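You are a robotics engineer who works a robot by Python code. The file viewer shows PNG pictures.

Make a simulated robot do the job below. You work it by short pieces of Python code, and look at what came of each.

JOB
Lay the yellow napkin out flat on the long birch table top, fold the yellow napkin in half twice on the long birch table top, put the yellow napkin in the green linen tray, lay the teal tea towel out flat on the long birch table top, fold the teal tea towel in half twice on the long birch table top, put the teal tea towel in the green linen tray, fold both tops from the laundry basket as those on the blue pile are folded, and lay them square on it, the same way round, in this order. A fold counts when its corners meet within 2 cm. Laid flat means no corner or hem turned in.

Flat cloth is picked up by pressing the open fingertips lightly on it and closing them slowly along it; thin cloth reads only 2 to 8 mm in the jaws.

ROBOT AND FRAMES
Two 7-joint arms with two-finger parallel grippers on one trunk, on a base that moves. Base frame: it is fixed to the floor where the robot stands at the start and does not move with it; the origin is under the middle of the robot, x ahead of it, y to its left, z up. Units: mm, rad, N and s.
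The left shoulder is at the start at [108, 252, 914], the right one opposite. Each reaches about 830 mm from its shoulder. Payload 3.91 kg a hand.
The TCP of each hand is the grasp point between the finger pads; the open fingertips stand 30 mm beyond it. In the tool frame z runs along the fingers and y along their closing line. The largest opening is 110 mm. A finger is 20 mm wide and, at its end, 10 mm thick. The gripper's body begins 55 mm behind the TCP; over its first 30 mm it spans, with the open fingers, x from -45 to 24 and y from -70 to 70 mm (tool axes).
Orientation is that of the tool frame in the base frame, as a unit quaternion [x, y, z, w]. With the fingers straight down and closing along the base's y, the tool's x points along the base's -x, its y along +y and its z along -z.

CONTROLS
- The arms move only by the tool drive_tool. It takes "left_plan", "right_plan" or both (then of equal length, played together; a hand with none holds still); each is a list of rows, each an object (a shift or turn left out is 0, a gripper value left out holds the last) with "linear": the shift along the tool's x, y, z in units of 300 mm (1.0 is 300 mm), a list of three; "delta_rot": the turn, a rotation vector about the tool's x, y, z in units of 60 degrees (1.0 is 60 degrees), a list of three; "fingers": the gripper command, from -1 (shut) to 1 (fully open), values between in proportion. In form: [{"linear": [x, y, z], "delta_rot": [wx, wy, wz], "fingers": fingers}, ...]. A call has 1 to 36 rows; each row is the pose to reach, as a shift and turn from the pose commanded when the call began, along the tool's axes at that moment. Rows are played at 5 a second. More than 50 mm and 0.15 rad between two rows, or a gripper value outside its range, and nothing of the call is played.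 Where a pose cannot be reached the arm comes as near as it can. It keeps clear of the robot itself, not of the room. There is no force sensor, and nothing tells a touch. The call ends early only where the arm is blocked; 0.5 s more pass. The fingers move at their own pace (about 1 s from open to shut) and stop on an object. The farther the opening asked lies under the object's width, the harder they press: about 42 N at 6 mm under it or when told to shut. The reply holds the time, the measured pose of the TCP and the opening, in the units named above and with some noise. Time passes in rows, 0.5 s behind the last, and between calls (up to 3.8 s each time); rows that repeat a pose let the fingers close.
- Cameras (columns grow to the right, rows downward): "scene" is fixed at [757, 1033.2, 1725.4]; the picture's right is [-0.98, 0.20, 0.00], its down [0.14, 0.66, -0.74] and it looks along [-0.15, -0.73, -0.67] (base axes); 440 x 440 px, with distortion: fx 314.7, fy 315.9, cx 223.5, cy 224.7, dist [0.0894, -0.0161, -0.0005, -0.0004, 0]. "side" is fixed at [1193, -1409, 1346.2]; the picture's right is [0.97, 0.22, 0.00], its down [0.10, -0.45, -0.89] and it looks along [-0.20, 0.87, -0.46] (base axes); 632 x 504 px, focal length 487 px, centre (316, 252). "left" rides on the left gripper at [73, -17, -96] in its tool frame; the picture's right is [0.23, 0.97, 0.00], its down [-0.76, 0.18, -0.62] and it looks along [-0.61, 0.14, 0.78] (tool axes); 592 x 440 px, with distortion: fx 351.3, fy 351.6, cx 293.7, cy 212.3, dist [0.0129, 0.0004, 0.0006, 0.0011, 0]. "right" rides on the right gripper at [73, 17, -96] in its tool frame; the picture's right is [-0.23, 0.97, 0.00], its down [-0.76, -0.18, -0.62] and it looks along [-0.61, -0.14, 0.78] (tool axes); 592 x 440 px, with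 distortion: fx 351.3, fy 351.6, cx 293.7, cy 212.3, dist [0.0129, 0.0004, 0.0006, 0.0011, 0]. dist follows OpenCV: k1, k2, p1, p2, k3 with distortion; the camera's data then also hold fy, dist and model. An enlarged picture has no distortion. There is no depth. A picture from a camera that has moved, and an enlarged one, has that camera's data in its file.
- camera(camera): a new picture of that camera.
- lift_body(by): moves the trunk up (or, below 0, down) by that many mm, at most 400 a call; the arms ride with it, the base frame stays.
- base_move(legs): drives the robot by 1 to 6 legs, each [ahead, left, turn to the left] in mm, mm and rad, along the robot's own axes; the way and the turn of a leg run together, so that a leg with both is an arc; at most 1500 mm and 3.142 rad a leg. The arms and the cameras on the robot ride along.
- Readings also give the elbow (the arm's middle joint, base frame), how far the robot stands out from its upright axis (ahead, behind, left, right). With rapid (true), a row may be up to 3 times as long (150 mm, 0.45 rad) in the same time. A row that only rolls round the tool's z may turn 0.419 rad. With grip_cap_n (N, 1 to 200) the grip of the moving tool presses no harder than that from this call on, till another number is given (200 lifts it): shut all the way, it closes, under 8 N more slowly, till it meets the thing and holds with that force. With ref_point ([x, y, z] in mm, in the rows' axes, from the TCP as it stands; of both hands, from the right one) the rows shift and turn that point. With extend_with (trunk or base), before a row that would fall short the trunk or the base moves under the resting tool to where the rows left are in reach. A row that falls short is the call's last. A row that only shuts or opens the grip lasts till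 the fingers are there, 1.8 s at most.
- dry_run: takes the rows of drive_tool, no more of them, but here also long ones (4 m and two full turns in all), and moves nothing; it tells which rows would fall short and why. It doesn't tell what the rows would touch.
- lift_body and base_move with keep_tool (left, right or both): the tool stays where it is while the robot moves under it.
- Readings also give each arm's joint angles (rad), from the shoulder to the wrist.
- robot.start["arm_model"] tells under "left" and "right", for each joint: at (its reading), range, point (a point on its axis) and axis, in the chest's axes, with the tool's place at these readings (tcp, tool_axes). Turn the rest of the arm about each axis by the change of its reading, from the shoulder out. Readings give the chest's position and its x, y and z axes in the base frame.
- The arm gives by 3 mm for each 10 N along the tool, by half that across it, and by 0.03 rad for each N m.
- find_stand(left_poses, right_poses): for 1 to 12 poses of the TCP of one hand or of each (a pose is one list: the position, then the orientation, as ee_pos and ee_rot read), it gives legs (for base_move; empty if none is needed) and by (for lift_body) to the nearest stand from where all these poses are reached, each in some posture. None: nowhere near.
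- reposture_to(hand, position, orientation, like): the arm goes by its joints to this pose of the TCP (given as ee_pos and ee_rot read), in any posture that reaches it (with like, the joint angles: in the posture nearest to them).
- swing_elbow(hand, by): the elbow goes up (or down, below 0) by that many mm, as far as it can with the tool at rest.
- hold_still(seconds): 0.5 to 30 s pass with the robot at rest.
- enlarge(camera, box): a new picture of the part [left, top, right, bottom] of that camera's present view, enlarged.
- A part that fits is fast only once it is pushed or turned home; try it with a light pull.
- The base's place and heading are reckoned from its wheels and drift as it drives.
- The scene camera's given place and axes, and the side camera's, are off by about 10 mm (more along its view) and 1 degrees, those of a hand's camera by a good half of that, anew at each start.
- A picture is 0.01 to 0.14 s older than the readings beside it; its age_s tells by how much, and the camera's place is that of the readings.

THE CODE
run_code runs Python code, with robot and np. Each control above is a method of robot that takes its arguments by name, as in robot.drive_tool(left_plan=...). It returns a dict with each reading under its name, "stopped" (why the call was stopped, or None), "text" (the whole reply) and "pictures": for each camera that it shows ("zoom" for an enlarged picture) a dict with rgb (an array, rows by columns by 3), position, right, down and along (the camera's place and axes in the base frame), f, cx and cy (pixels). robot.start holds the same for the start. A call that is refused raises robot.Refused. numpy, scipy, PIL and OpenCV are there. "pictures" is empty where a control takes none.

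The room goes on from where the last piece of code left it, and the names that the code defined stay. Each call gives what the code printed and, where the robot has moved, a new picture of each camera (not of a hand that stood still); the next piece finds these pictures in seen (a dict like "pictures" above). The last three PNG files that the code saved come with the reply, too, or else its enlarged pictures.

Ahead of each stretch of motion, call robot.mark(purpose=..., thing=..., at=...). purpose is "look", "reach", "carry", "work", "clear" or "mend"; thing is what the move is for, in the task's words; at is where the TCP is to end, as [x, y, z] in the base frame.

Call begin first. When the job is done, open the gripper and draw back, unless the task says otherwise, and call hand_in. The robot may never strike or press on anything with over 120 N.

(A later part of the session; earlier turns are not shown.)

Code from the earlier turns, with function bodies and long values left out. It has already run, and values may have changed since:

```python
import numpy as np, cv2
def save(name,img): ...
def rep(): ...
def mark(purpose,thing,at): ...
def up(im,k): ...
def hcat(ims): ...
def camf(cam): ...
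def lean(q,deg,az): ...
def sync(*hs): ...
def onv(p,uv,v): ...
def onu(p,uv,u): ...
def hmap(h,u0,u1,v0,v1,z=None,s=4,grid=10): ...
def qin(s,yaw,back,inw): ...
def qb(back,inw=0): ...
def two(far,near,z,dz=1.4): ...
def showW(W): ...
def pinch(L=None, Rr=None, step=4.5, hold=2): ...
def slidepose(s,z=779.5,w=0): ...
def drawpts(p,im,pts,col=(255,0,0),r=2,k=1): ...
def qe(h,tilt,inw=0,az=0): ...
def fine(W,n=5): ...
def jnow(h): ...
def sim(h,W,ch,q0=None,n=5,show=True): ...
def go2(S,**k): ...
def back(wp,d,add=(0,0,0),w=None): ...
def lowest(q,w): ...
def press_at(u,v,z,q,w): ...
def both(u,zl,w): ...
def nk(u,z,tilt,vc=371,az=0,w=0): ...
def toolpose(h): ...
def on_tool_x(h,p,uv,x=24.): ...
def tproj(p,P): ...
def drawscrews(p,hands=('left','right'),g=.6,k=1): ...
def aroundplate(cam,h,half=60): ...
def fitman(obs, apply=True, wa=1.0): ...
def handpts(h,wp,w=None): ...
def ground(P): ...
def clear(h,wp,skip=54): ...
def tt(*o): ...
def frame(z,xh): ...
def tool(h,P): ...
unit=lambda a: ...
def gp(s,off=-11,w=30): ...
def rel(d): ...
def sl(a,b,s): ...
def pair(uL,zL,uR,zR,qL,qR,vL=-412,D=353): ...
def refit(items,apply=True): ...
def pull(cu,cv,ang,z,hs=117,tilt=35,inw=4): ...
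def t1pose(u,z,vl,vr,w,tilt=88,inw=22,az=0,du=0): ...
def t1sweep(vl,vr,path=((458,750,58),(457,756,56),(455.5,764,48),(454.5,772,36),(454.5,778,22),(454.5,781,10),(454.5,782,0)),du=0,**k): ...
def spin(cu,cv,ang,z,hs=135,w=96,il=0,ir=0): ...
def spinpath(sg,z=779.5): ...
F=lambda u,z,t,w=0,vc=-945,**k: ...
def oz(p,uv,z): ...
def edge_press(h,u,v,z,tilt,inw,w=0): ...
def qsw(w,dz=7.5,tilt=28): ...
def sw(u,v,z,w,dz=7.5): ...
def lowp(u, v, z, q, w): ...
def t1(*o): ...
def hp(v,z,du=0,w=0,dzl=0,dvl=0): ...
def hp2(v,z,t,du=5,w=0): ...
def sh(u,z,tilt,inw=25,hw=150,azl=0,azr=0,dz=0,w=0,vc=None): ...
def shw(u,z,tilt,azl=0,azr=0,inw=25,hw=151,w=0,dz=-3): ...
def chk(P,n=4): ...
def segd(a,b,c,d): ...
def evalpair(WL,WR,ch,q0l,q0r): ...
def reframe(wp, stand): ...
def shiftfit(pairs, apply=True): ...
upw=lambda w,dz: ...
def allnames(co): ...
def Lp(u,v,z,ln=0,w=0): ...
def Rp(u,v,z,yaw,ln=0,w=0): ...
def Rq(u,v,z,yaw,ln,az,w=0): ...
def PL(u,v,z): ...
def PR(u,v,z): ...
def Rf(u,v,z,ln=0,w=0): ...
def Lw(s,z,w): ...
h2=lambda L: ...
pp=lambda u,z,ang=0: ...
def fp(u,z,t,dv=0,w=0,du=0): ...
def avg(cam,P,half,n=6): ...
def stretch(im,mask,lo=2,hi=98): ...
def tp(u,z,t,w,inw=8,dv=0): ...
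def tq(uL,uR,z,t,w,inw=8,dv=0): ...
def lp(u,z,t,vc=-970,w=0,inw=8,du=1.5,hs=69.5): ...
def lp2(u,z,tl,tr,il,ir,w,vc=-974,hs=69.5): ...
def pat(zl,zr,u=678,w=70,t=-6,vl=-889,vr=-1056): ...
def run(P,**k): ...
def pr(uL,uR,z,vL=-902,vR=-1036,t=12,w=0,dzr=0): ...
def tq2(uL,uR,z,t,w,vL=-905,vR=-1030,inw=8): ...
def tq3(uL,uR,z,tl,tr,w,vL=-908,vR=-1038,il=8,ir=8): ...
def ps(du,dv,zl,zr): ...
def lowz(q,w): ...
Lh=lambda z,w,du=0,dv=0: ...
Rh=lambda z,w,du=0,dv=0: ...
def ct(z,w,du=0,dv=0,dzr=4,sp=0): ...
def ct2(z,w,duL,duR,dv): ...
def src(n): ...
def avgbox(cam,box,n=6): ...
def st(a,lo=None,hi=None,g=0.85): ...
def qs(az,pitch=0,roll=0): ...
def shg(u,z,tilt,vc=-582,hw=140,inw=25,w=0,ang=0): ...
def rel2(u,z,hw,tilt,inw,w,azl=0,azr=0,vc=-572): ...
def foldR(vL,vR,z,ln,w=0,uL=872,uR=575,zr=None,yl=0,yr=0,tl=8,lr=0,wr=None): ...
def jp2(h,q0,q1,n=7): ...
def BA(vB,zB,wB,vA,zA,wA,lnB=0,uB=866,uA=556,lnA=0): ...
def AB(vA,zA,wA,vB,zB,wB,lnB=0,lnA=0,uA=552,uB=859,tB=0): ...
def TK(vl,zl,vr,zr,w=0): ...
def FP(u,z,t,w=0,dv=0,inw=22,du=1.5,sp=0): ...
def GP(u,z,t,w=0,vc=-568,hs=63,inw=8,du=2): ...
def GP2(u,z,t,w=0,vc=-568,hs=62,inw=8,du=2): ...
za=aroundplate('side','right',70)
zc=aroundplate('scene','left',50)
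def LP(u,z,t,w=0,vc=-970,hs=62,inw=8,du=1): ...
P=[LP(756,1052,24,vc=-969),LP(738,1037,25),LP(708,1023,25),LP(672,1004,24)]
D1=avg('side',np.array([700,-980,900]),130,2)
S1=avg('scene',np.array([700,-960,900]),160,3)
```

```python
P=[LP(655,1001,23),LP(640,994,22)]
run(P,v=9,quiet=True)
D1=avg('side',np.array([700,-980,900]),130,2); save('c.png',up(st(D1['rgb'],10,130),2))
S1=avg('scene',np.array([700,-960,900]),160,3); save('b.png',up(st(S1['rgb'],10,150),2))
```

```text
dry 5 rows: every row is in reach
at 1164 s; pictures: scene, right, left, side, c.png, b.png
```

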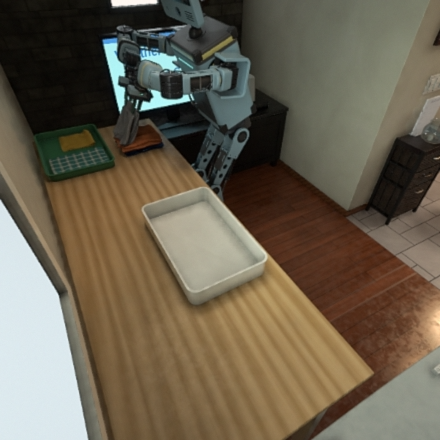

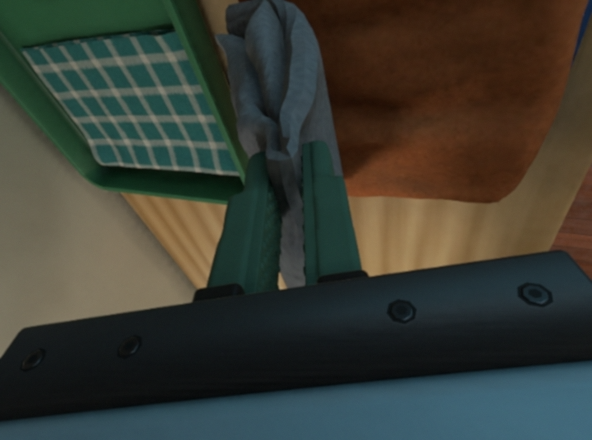

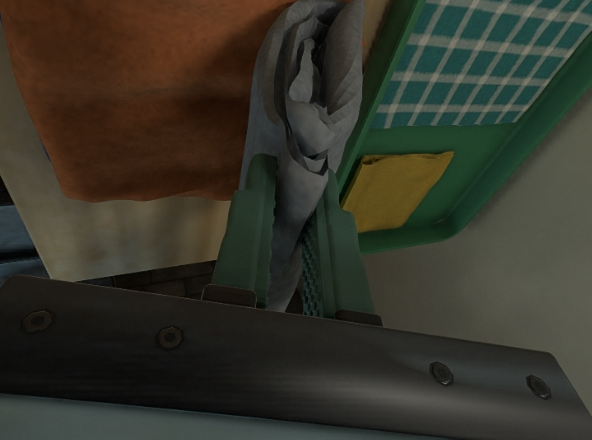

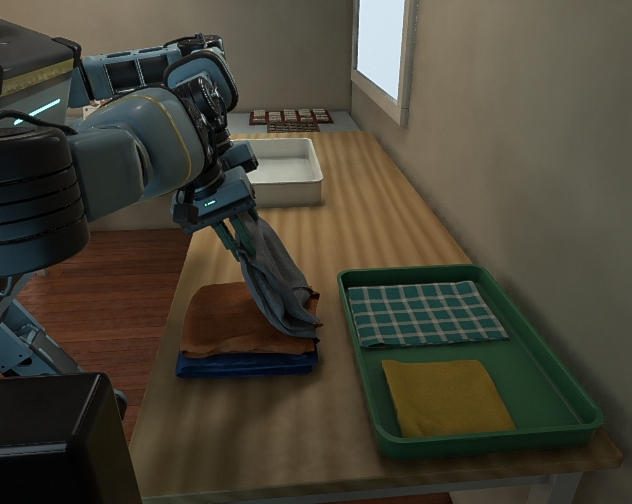

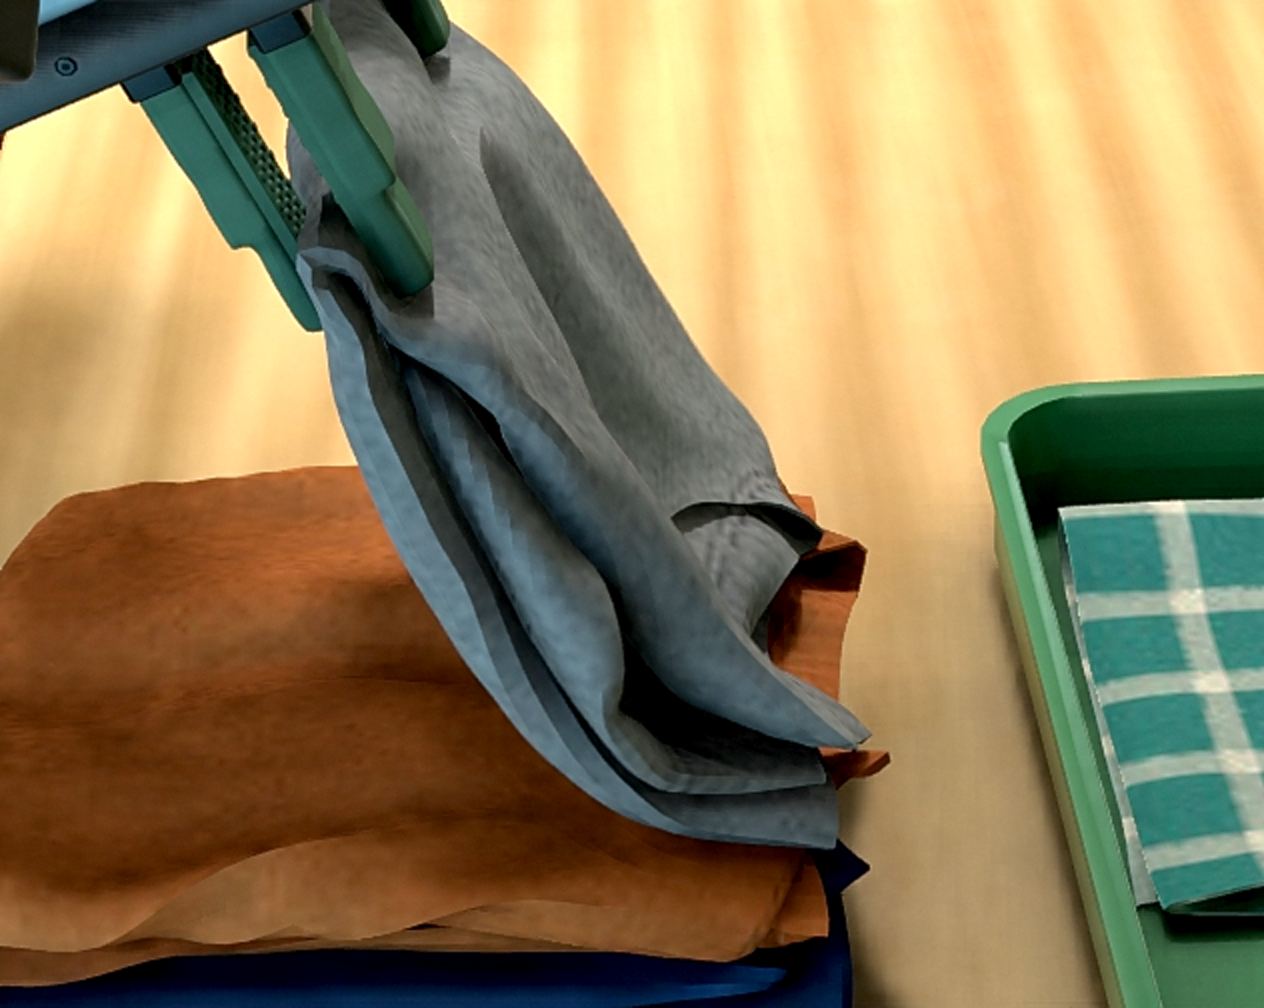

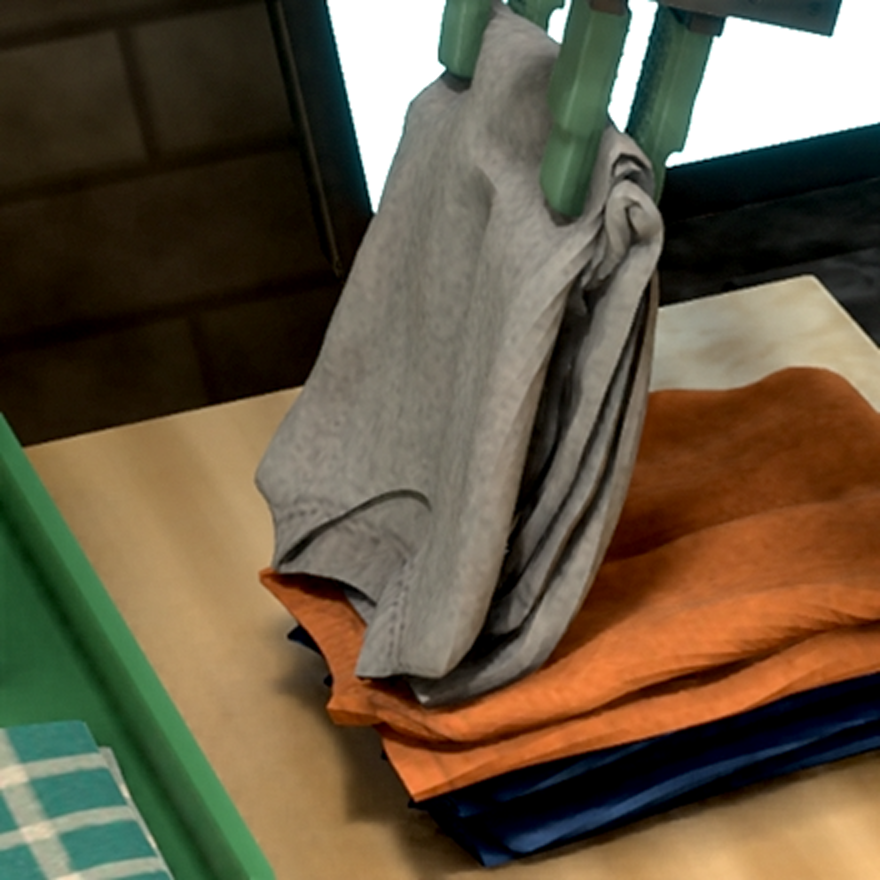

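```python
P=[LP(621,986,21),LP(606,964,20),LP(587,934,18),LP(569,900,16),LP(561,874,14)]
run(P,v=12,quiet=True)
rep()
D1=avg('side',np.array([650,-980,860]),135,2); save('c.png',up(st(D1['rgb'],10,130),2))
S1=avg('scene',np.array([650,-960,860]),160,4); save('b.png',up(st(S1['rgb'],10,150),2))
lz=camf('left'); rz=camf('right'); save('a.png',hcat([up(st(lz['rgb'],10,140),1),up(st(rz['rgb'],10,140),1)]))
```

```text
dry 14 rows: every row is in reach
l tip [ 560.6 -908.3  874.3] err [-1.3 -0.3  0.3] 0.004 w 13.1 j [ 1.87  0.3  -1.86  2.09  1.08 -1.27  0.3 ] el [ 550. -582. 1164.]
r tip [  560.8 -1031.    873. ] err [ 0.6  0.9 -1. ] 0.007 w 11.1 j [ 1.83  0.74 -1.86  2.31  1.   -1.24  0.1 ] el [  494. -1362.  1155.]
at 1172 s; pictures: scene, right, left, side, c.png, b.png, a.png
```

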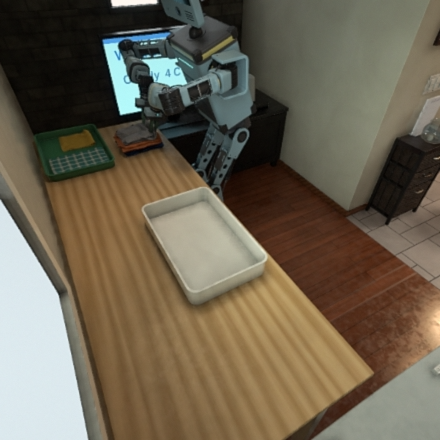

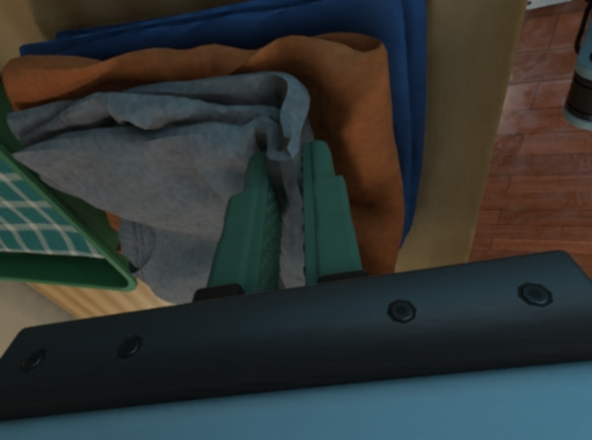

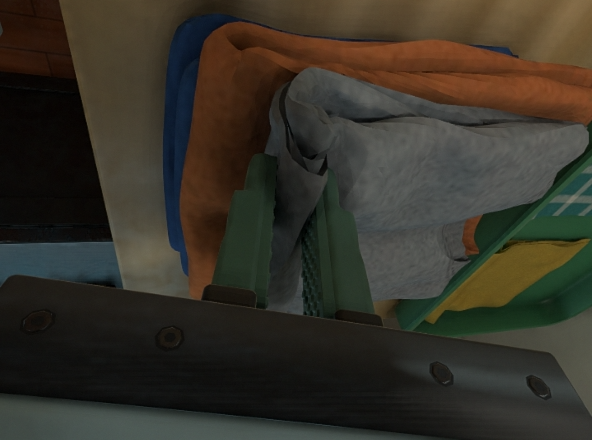

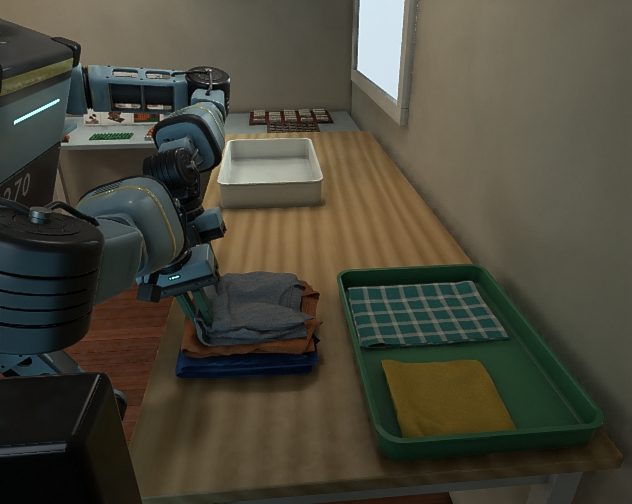

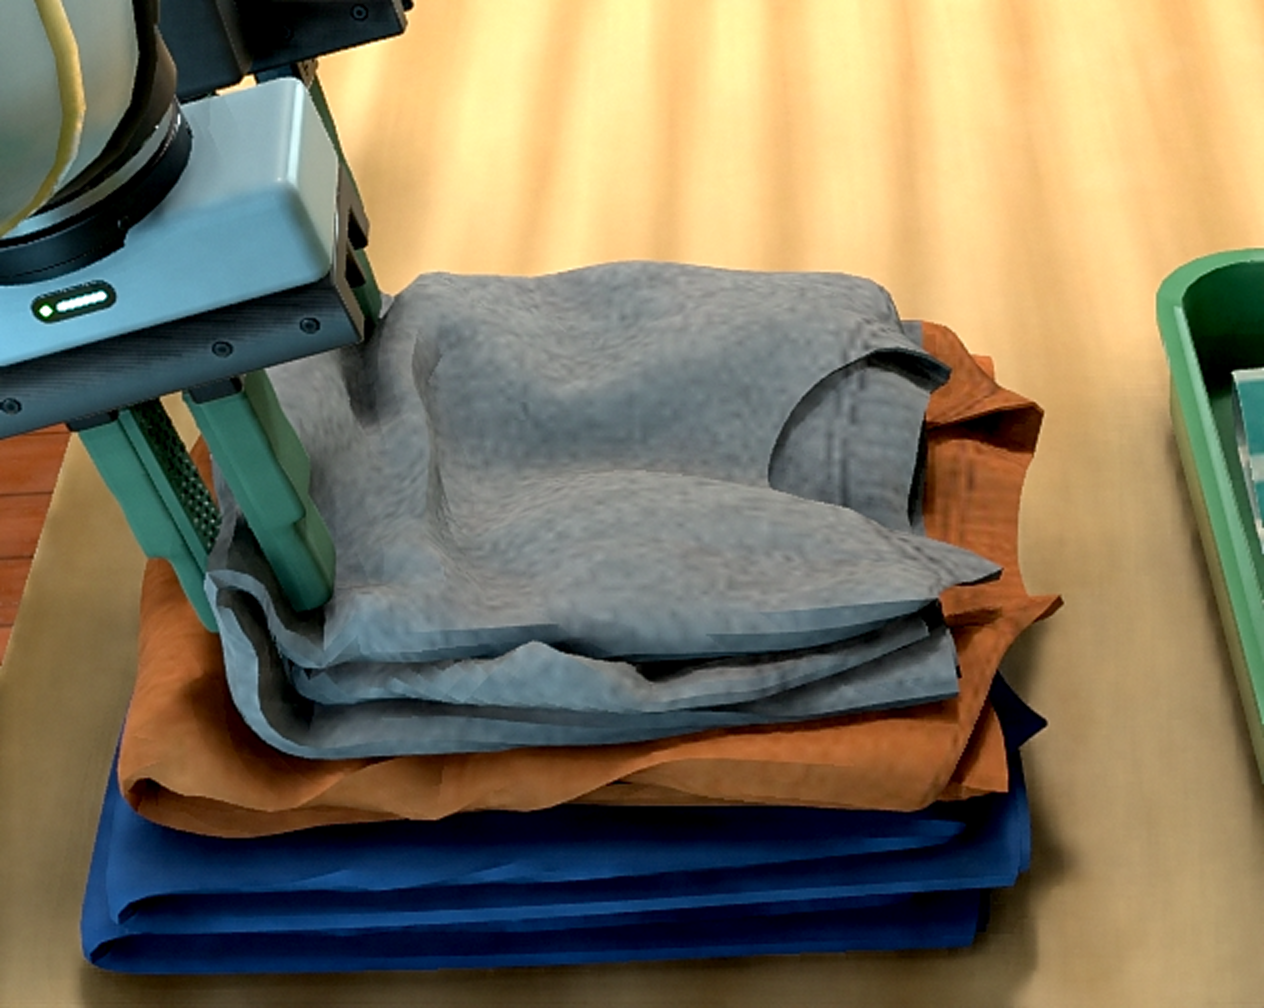

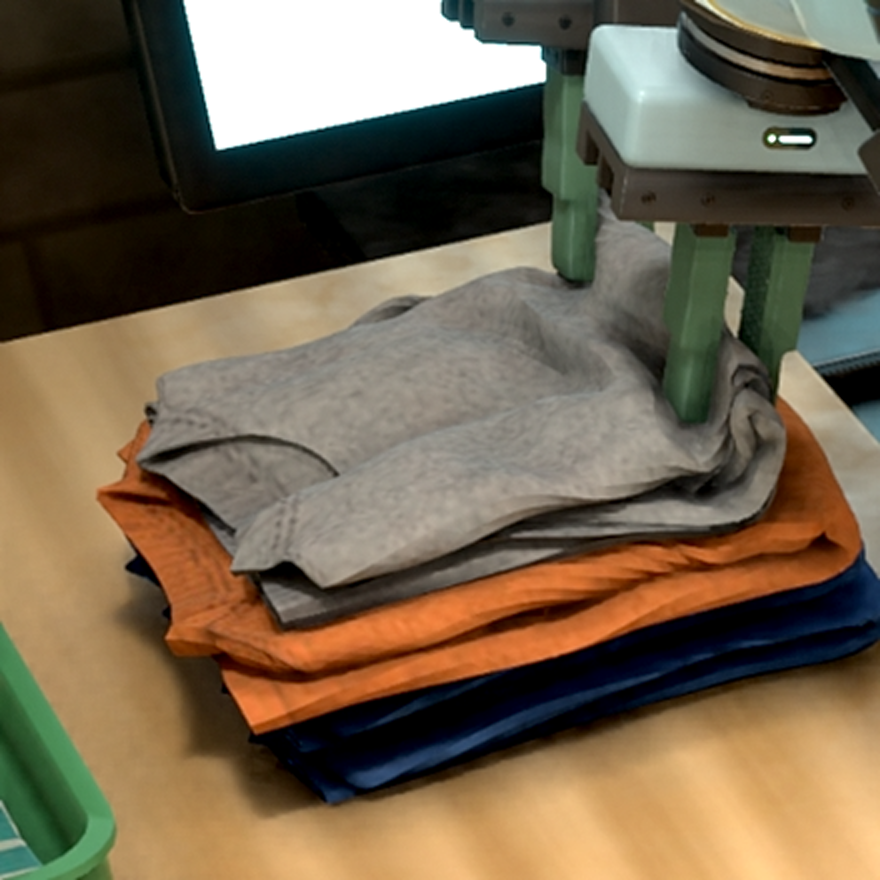

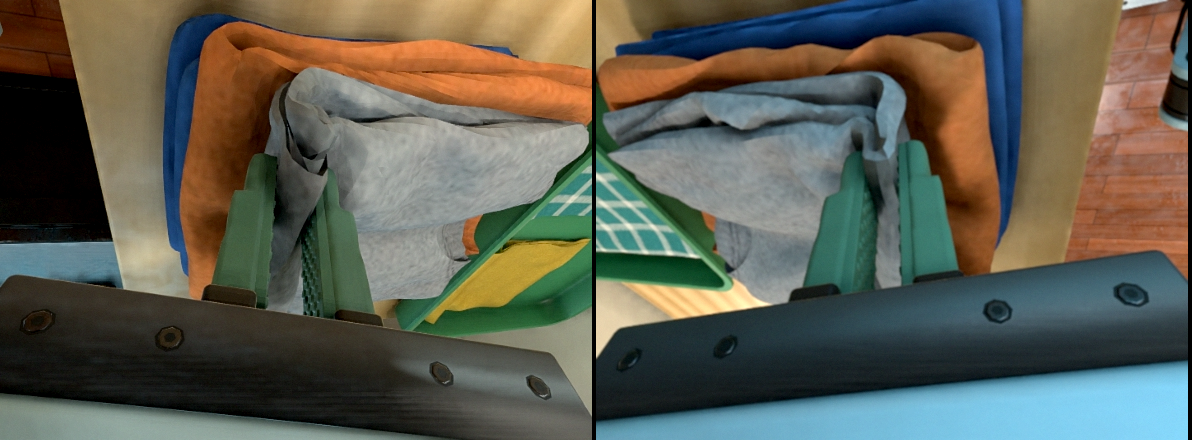

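```python
print('hem R',t1((D1,957/2,695/2),(rz,7,114)),tt((D1,957,695),(S1,146,410)))
print('sh R',t1((D1,935/2,603/2),(rz,13,154)),tt((D1,935,603),(S1,160,380)))
print('collar R',tt((D1,1001,570),(S1,138,463)),'collar L',tt((D1,950,372),(S1,232,571)))
print('hem L',[np.round(onv(S1,(280/2,628/2),v)) for v in (-873,-880)],tt((S1,280,628),(D1,922,322)))
print('sh L',t1((S1,322/2,586/2),(lz,586,127)),tt((S1,322,586),(D1,880,285)))
print('orange collar',tt((D1,1062,598),(S1,97,492)),tt((D1,1043,412),(S1,165,640)))
print('bottom edge R',[np.round(onv(D1,(x/2,y/2),-1058)) for x,y in ((320,758),(560,748),(800,715))])
```

```text
hem R (array([  731.1, -1054.8,   846.3]), array([1., 1.])) (array([  731.5, -1055.7,   848.3]), array([0.3, 0.3]))
sh R (array([  726.9, -1039.2,   863.3]), array([1.3, 1.3])) (array([  727. , -1040.2,   865.7]), array([0., 0.]))
collar R (array([  746.7, -1008.8,   852.4]), array([0.2, 0.2])) collar L (array([ 740.5, -912. ,  854.4]), array([0.2, 0.2]))
hem L [array([ 736., -873.,  850.]), array([ 735., -880.,  846.])] (array([ 735.2, -874.9,  849.4]), array([0.7, 0.7]))
sh L (array([ 718.9, -874.2,  860.9]), array([0., 0.])) (array([ 720.9, -872.5,  862. ]), array([1.5, 1.5]))
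orange collar (array([  762.7, -1011.2,   844. ]), array([0.2, 0.2])) (array([ 768.3, -908.8,  836.9]), array([0.6, 0.6]))
bottom edge R [array([  573., -1058.,   842.]), array([  632., -1058.,   841.]), array([  692., -1058.,   847.])]
at 1172 s; pictures: none, as the robot has not moved
```

```python
P=[LP(557,860,13),LP(554,855,12),LP(549,856,12,w=26),LP(545,860,12,w=44),LP(541,880,10,w=48),LP(545,925,6,w=48,inw=14,hs=66)]
mark('clear','grey top',P[-1][0][0])
run(P,v=11,vw=5,quiet=True)
rep()
D1=avg('side',np.array([650,-980,860]),135,2); save('c.png',up(st(D1['rgb'],10,130),2))
S1=avg('scene',np.array([650,-960,860]),160,4); save('b.png',up(st(S1['rgb'],10,150),2))
lz=camf('left'); rz=camf('right'); save('a.png',hcat([up(st(lz['rgb'],10,140),1),up(st(rz['rgb'],10,140),1)]))
```

```text
dry 18 rows: every row is in reach
l tip [ 546.3 -903.4  926.2] err [0.4 0.6 1.2] 0.002 w 47.5 j [ 1.9   0.42 -1.72  2.14  1.31 -1.23  0.18] el [ 542. -545. 1179.]
r tip [  545.  -1033.8   923. ] err [ 1.   2.2 -1.9] 0.004 w 47.4 j [ 1.91  0.85 -1.76  2.34  1.32 -1.18 -0.06] el [  469. -1390.  1182.]
at 1176 s; pictures: scene, right, left, side, c.png, b.png, a.png
```

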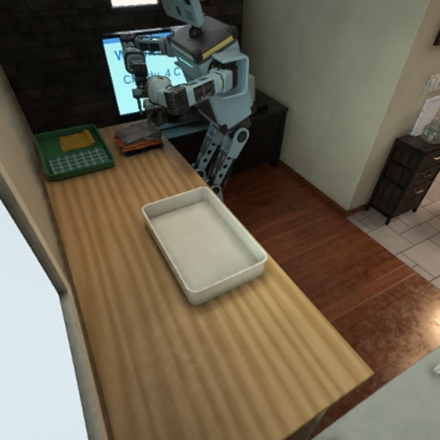

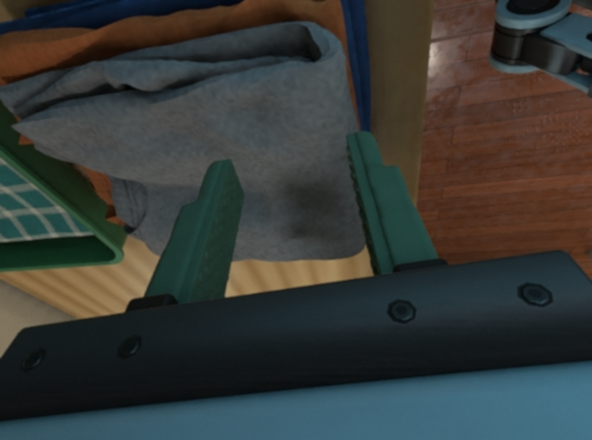

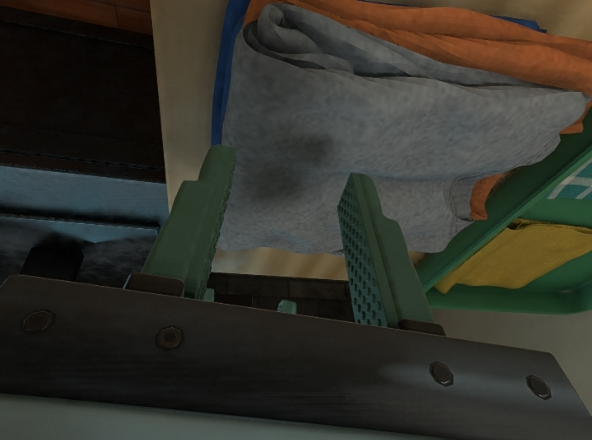

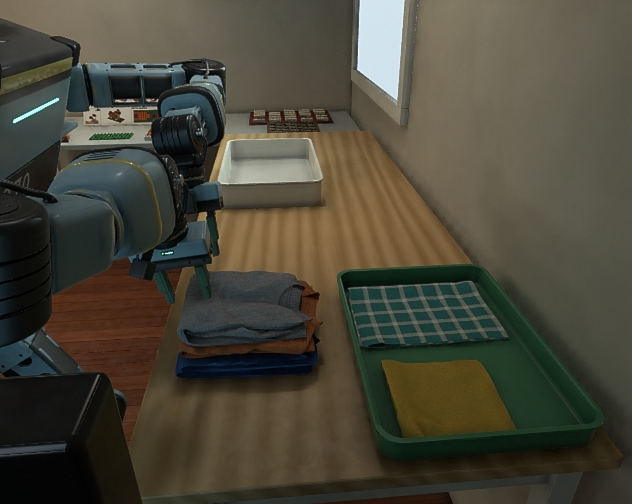

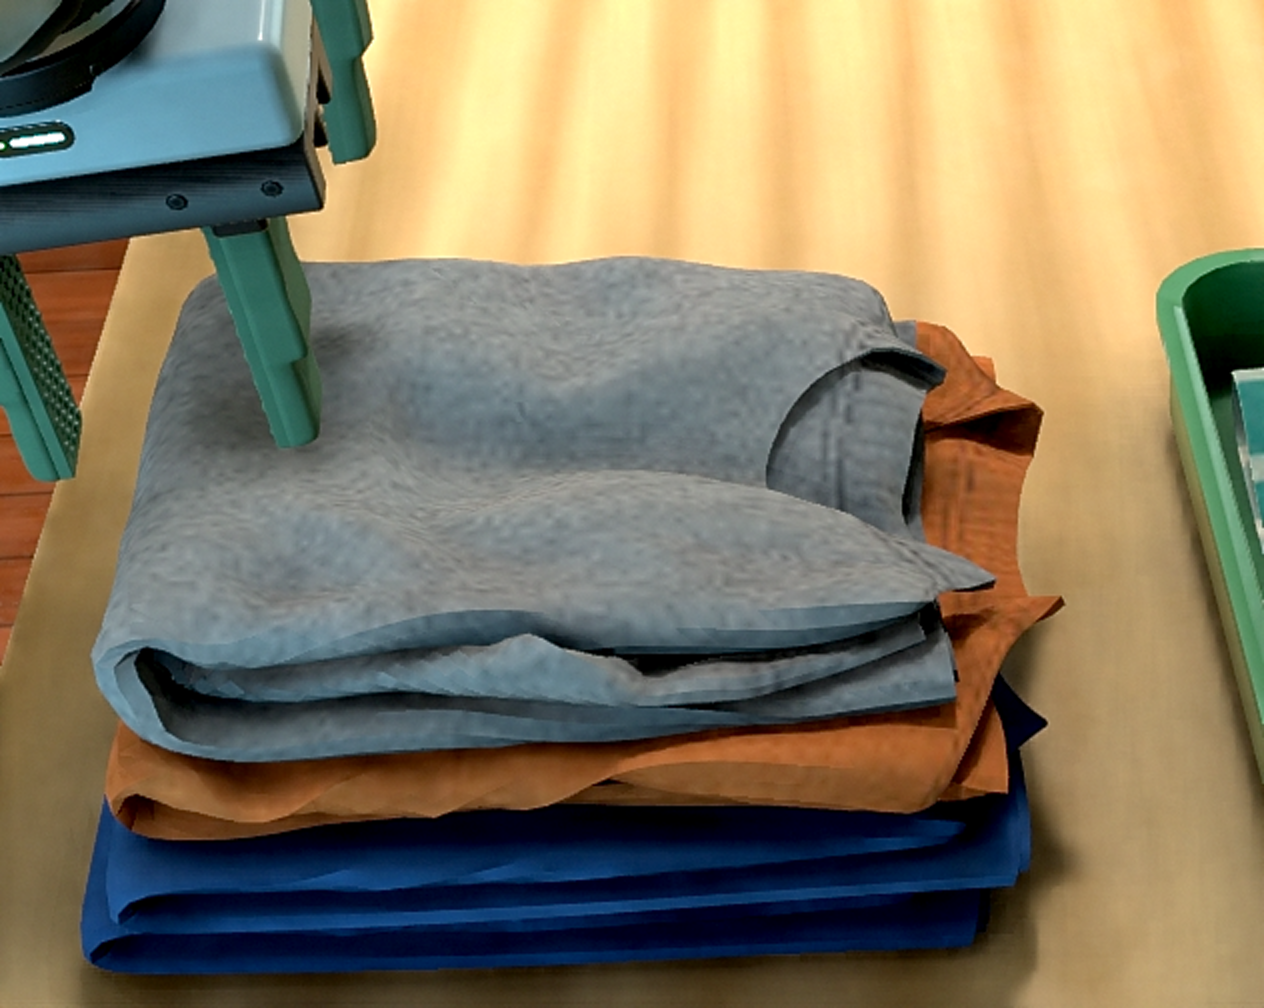

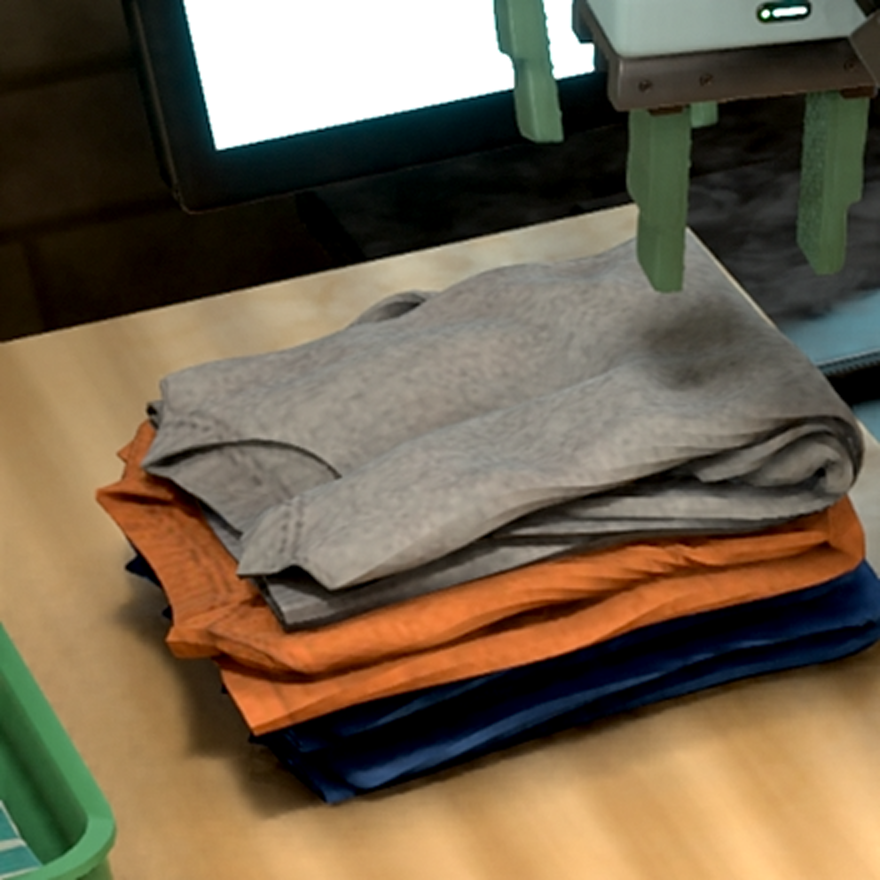

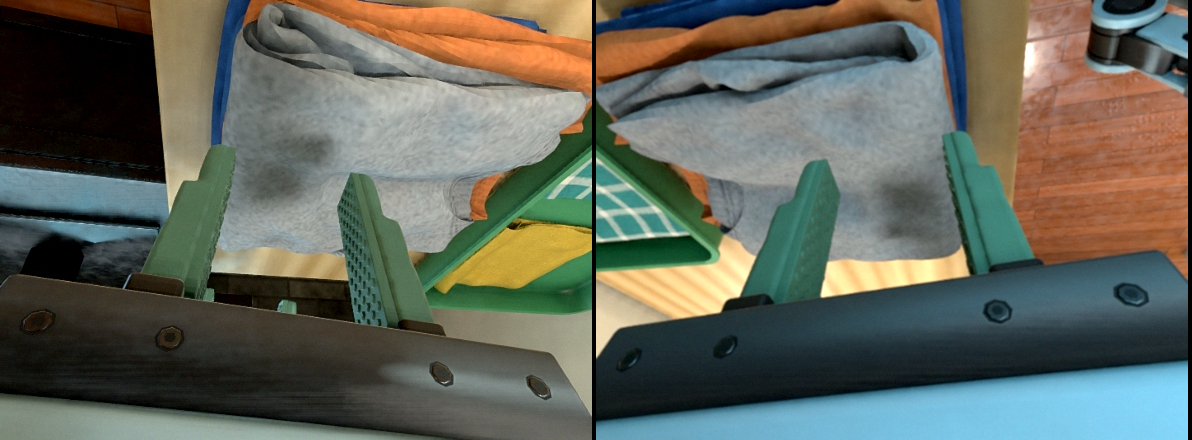

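```python
import inspect
rep()
a=robot.camera(camera='scene')['pictures']['scene']
b=robot.camera(camera='side')['pictures']['side']
l=robot.camera(camera='left')['pictures']['left']
r=robot.camera(camera='right')['pictures']['right']
save('a.png',hcat([a['rgb'],b['rgb']]) if False else b['rgb'])
save('l.png',up(l['rgb'],2))
save('r.png',up(r['rgb'],2))
```

```text
l tip [ 546.3 -903.4  926.2] err [0.4 0.6 1.2] 0.002 w 47.5 j [ 1.9   0.42 -1.72  2.14  1.31 -1.23  0.18] el [ 542. -545. 1179.]
r tip [  545.  -1033.8   923. ] err [ 1.   2.2 -1.9] 0.004 w 47.4 j [ 1.91  0.85 -1.76  2.34  1.32 -1.18 -0.06] el [  469. -1390.  1182.]
at 1176 s; pictures: a.png, l.png, r.png
```

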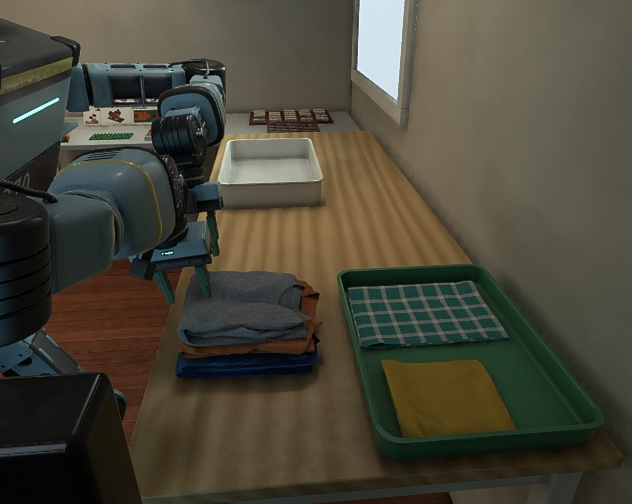

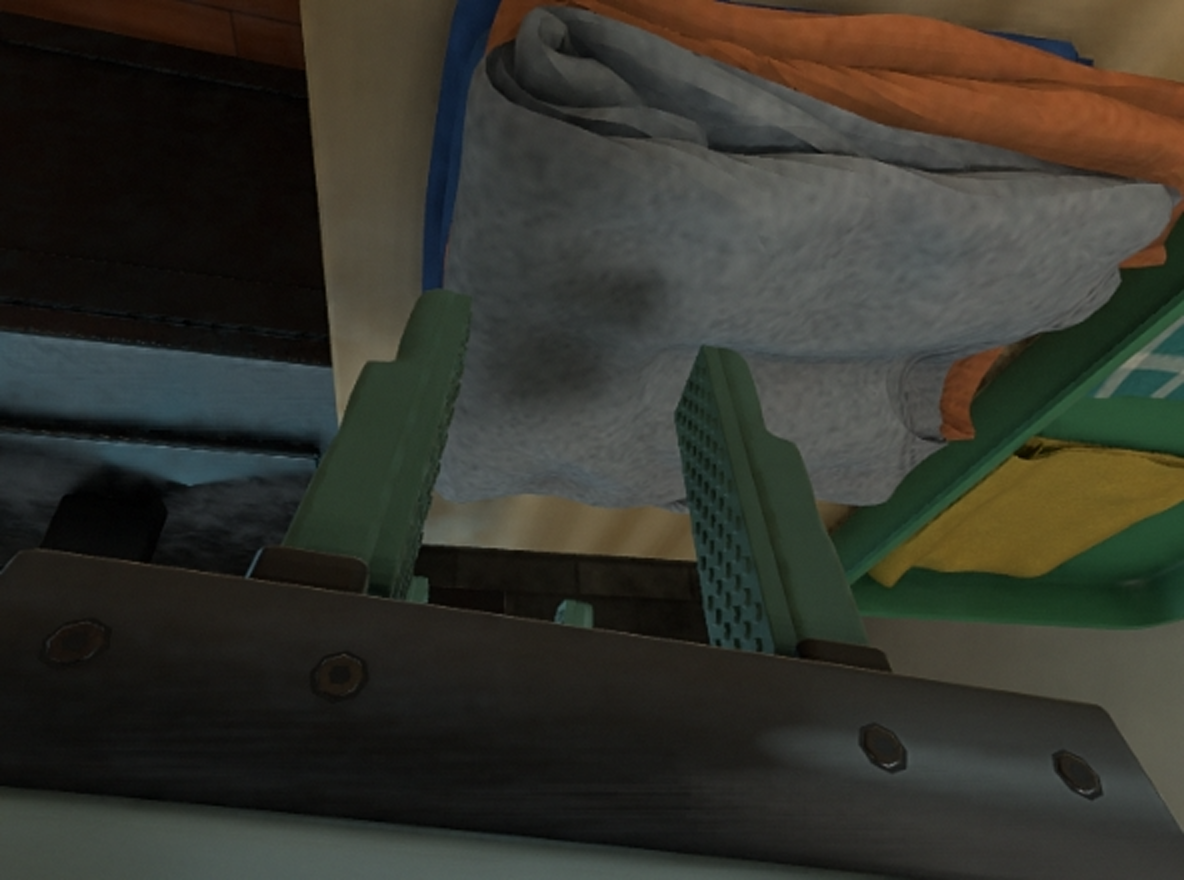

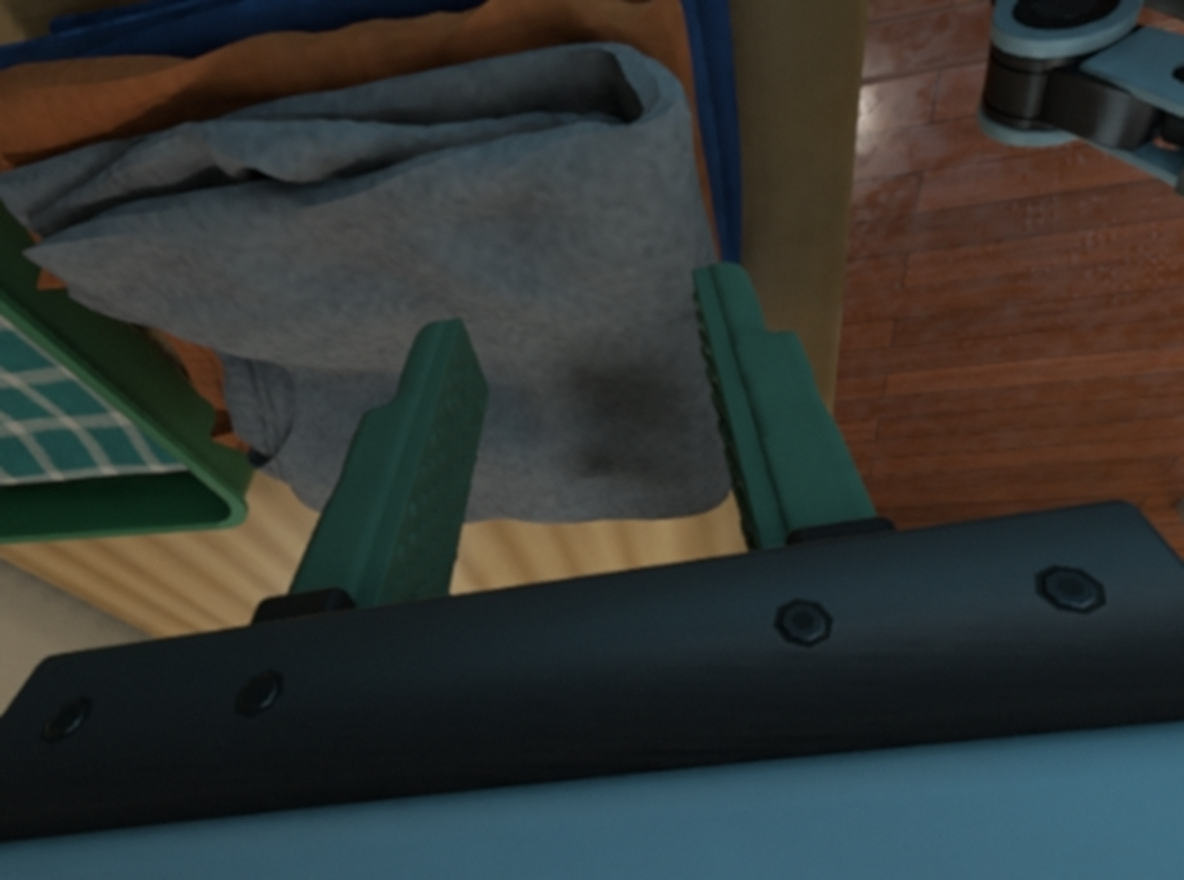

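```python
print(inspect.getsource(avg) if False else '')
D2=avg('side',(640,-970,840),95,8)
S2=avg('scene',(640,-970,840),26,8)
print(type(D2), D2.keys() if isinstance(D2,dict) else None, D2['rgb'].shape, S2['rgb'].shape)
save('d.png',up(st(D2['rgb']),2))
save('s.png',up(st(S2['rgb']),2))
```

```text
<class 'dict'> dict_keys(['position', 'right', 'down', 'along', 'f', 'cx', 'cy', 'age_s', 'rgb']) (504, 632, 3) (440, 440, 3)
at 1176 s; pictures: d.png, s.png
```

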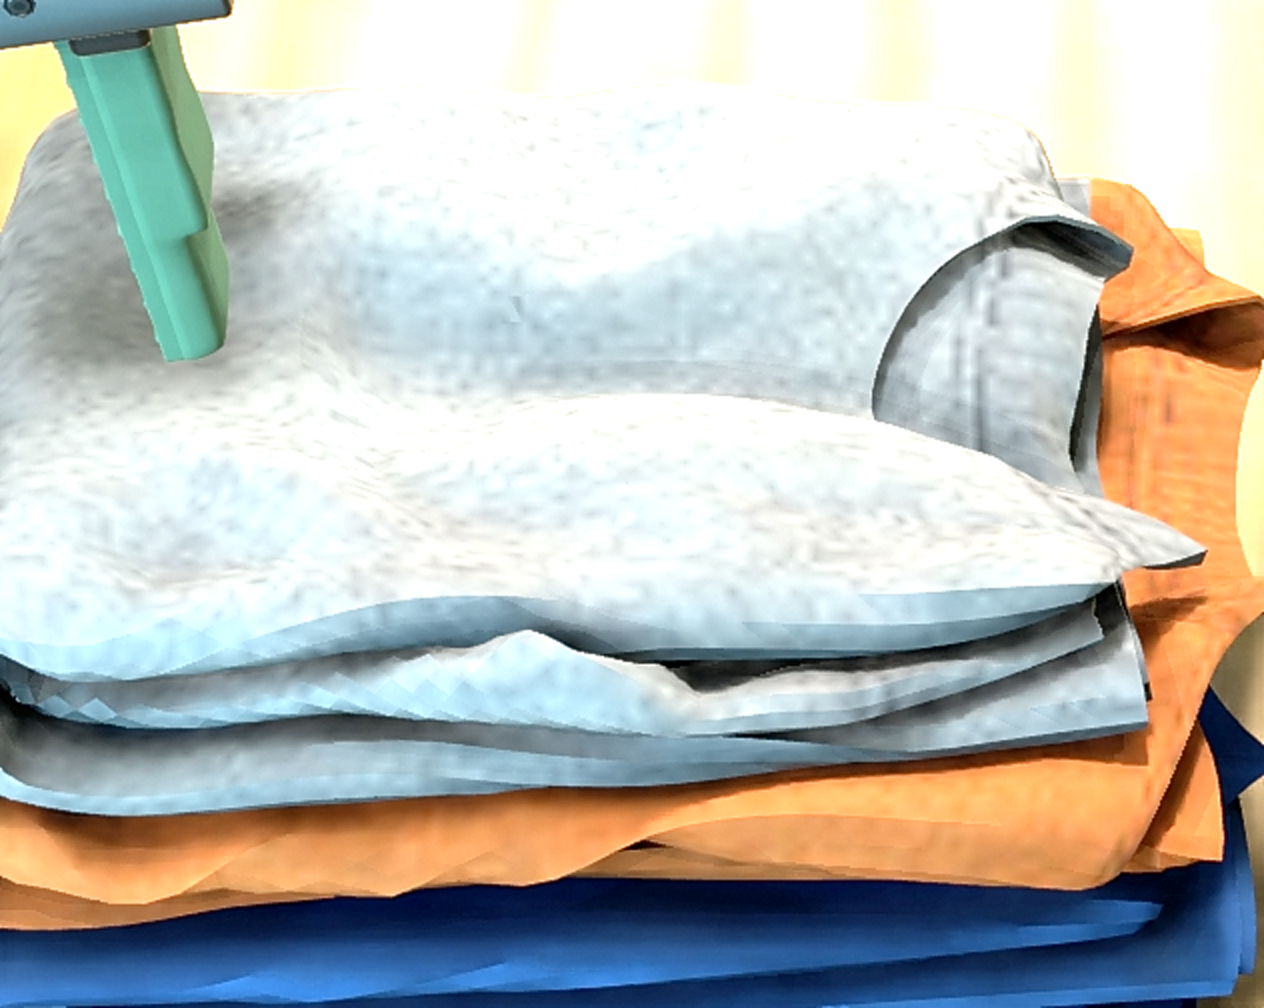

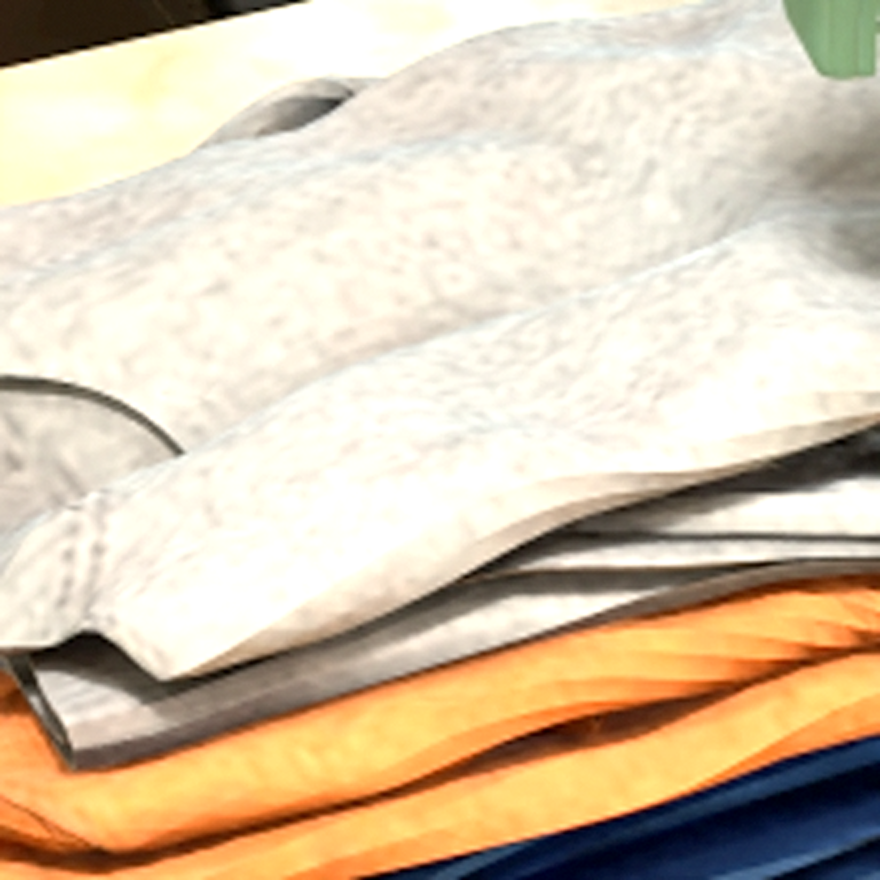

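```python
D2=avg('side',(700,-970,845),60,8)
S2=avg('scene',(700,-970,845),24,8)
save('d.png',up(st(D2['rgb'],0,150),2))
save('s.png',up(st(S2['rgb'],0,200),2))
print(D2['rgb'].max(),S2['rgb'].max(),D2['f'],S2['f'])
```

```text
139.0 148.0 3738.2 5128.5
at 1176 s; pictures: d.png, s.png
```

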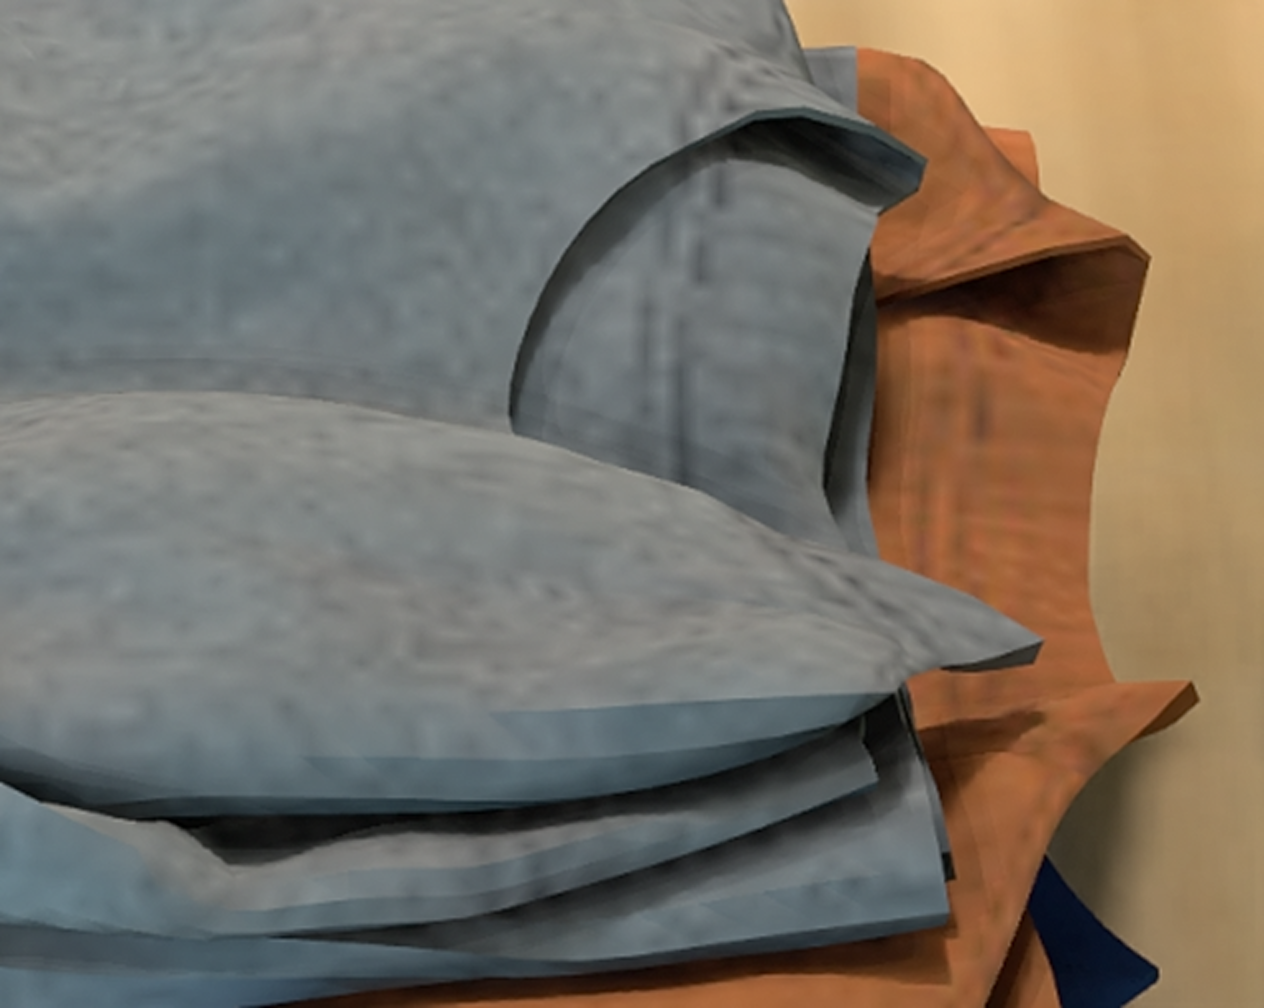

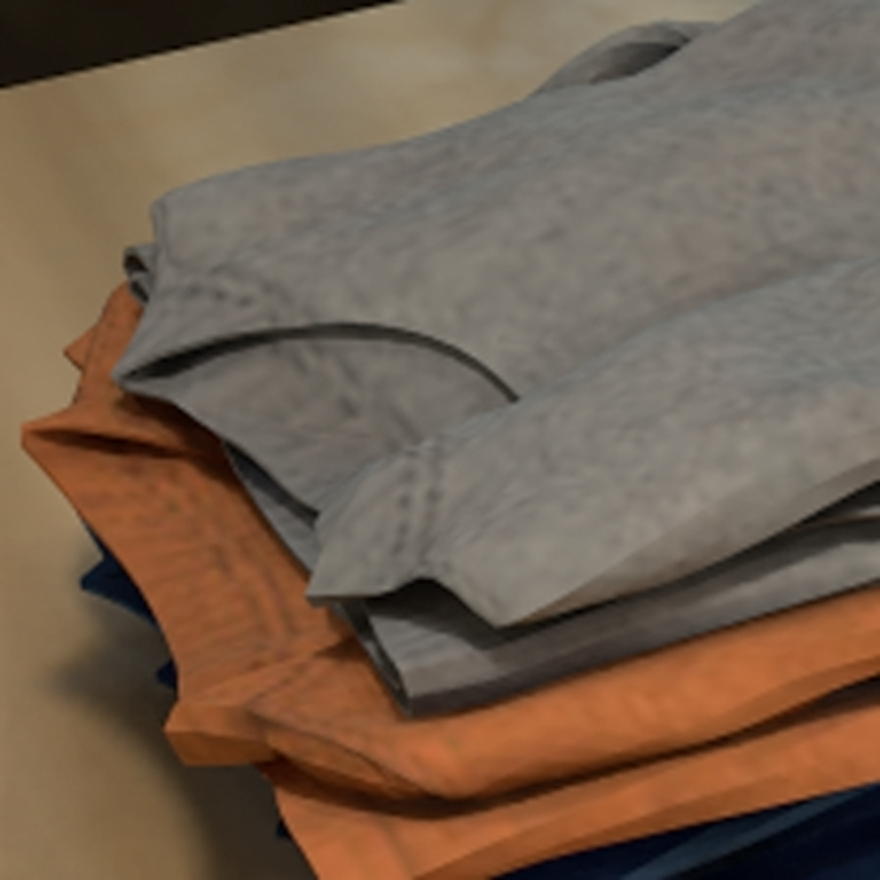

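```python
for n,d,s in [('shR',(898,690),(158,200)),('hemR',(947,918),(128,255)),('hemL',(855,50),(405,705)),('colR',(1040,645),(116,378)),('colL',(925,162),(310,597)),('orR',(1195,685),(24,428)),('orL',(1148,260),(168,725))]:
    print(n, tt((D2,*d),(S2,*s)))
D3=avg('side',(720,-875,855),30,8)
save('d.png',up(st(D3['rgb'],0,150),2))
```

```text
shR (array([  726.4, -1039.5,   866.1]), array([0.6, 0.6]))
hemR (array([  730.5, -1057.6,   848.5]), array([0.4, 0.4]))
hemL (array([ 733.5, -874.6,  849.1]), array([0.7, 0.7]))
colR (array([  745.2, -1010.1,   849.9]), array([0.1, 0.1]))
colL (array([ 739.3, -910. ,  853.5]), array([0.1, 0.1]))
orR (array([  762.8, -1011.4,   844.1]), array([0.1, 0.1]))
orL (array([ 767.5, -909.7,  837. ]), array([0.2, 0.2]))
at 1176 s; pictures: d.png
```

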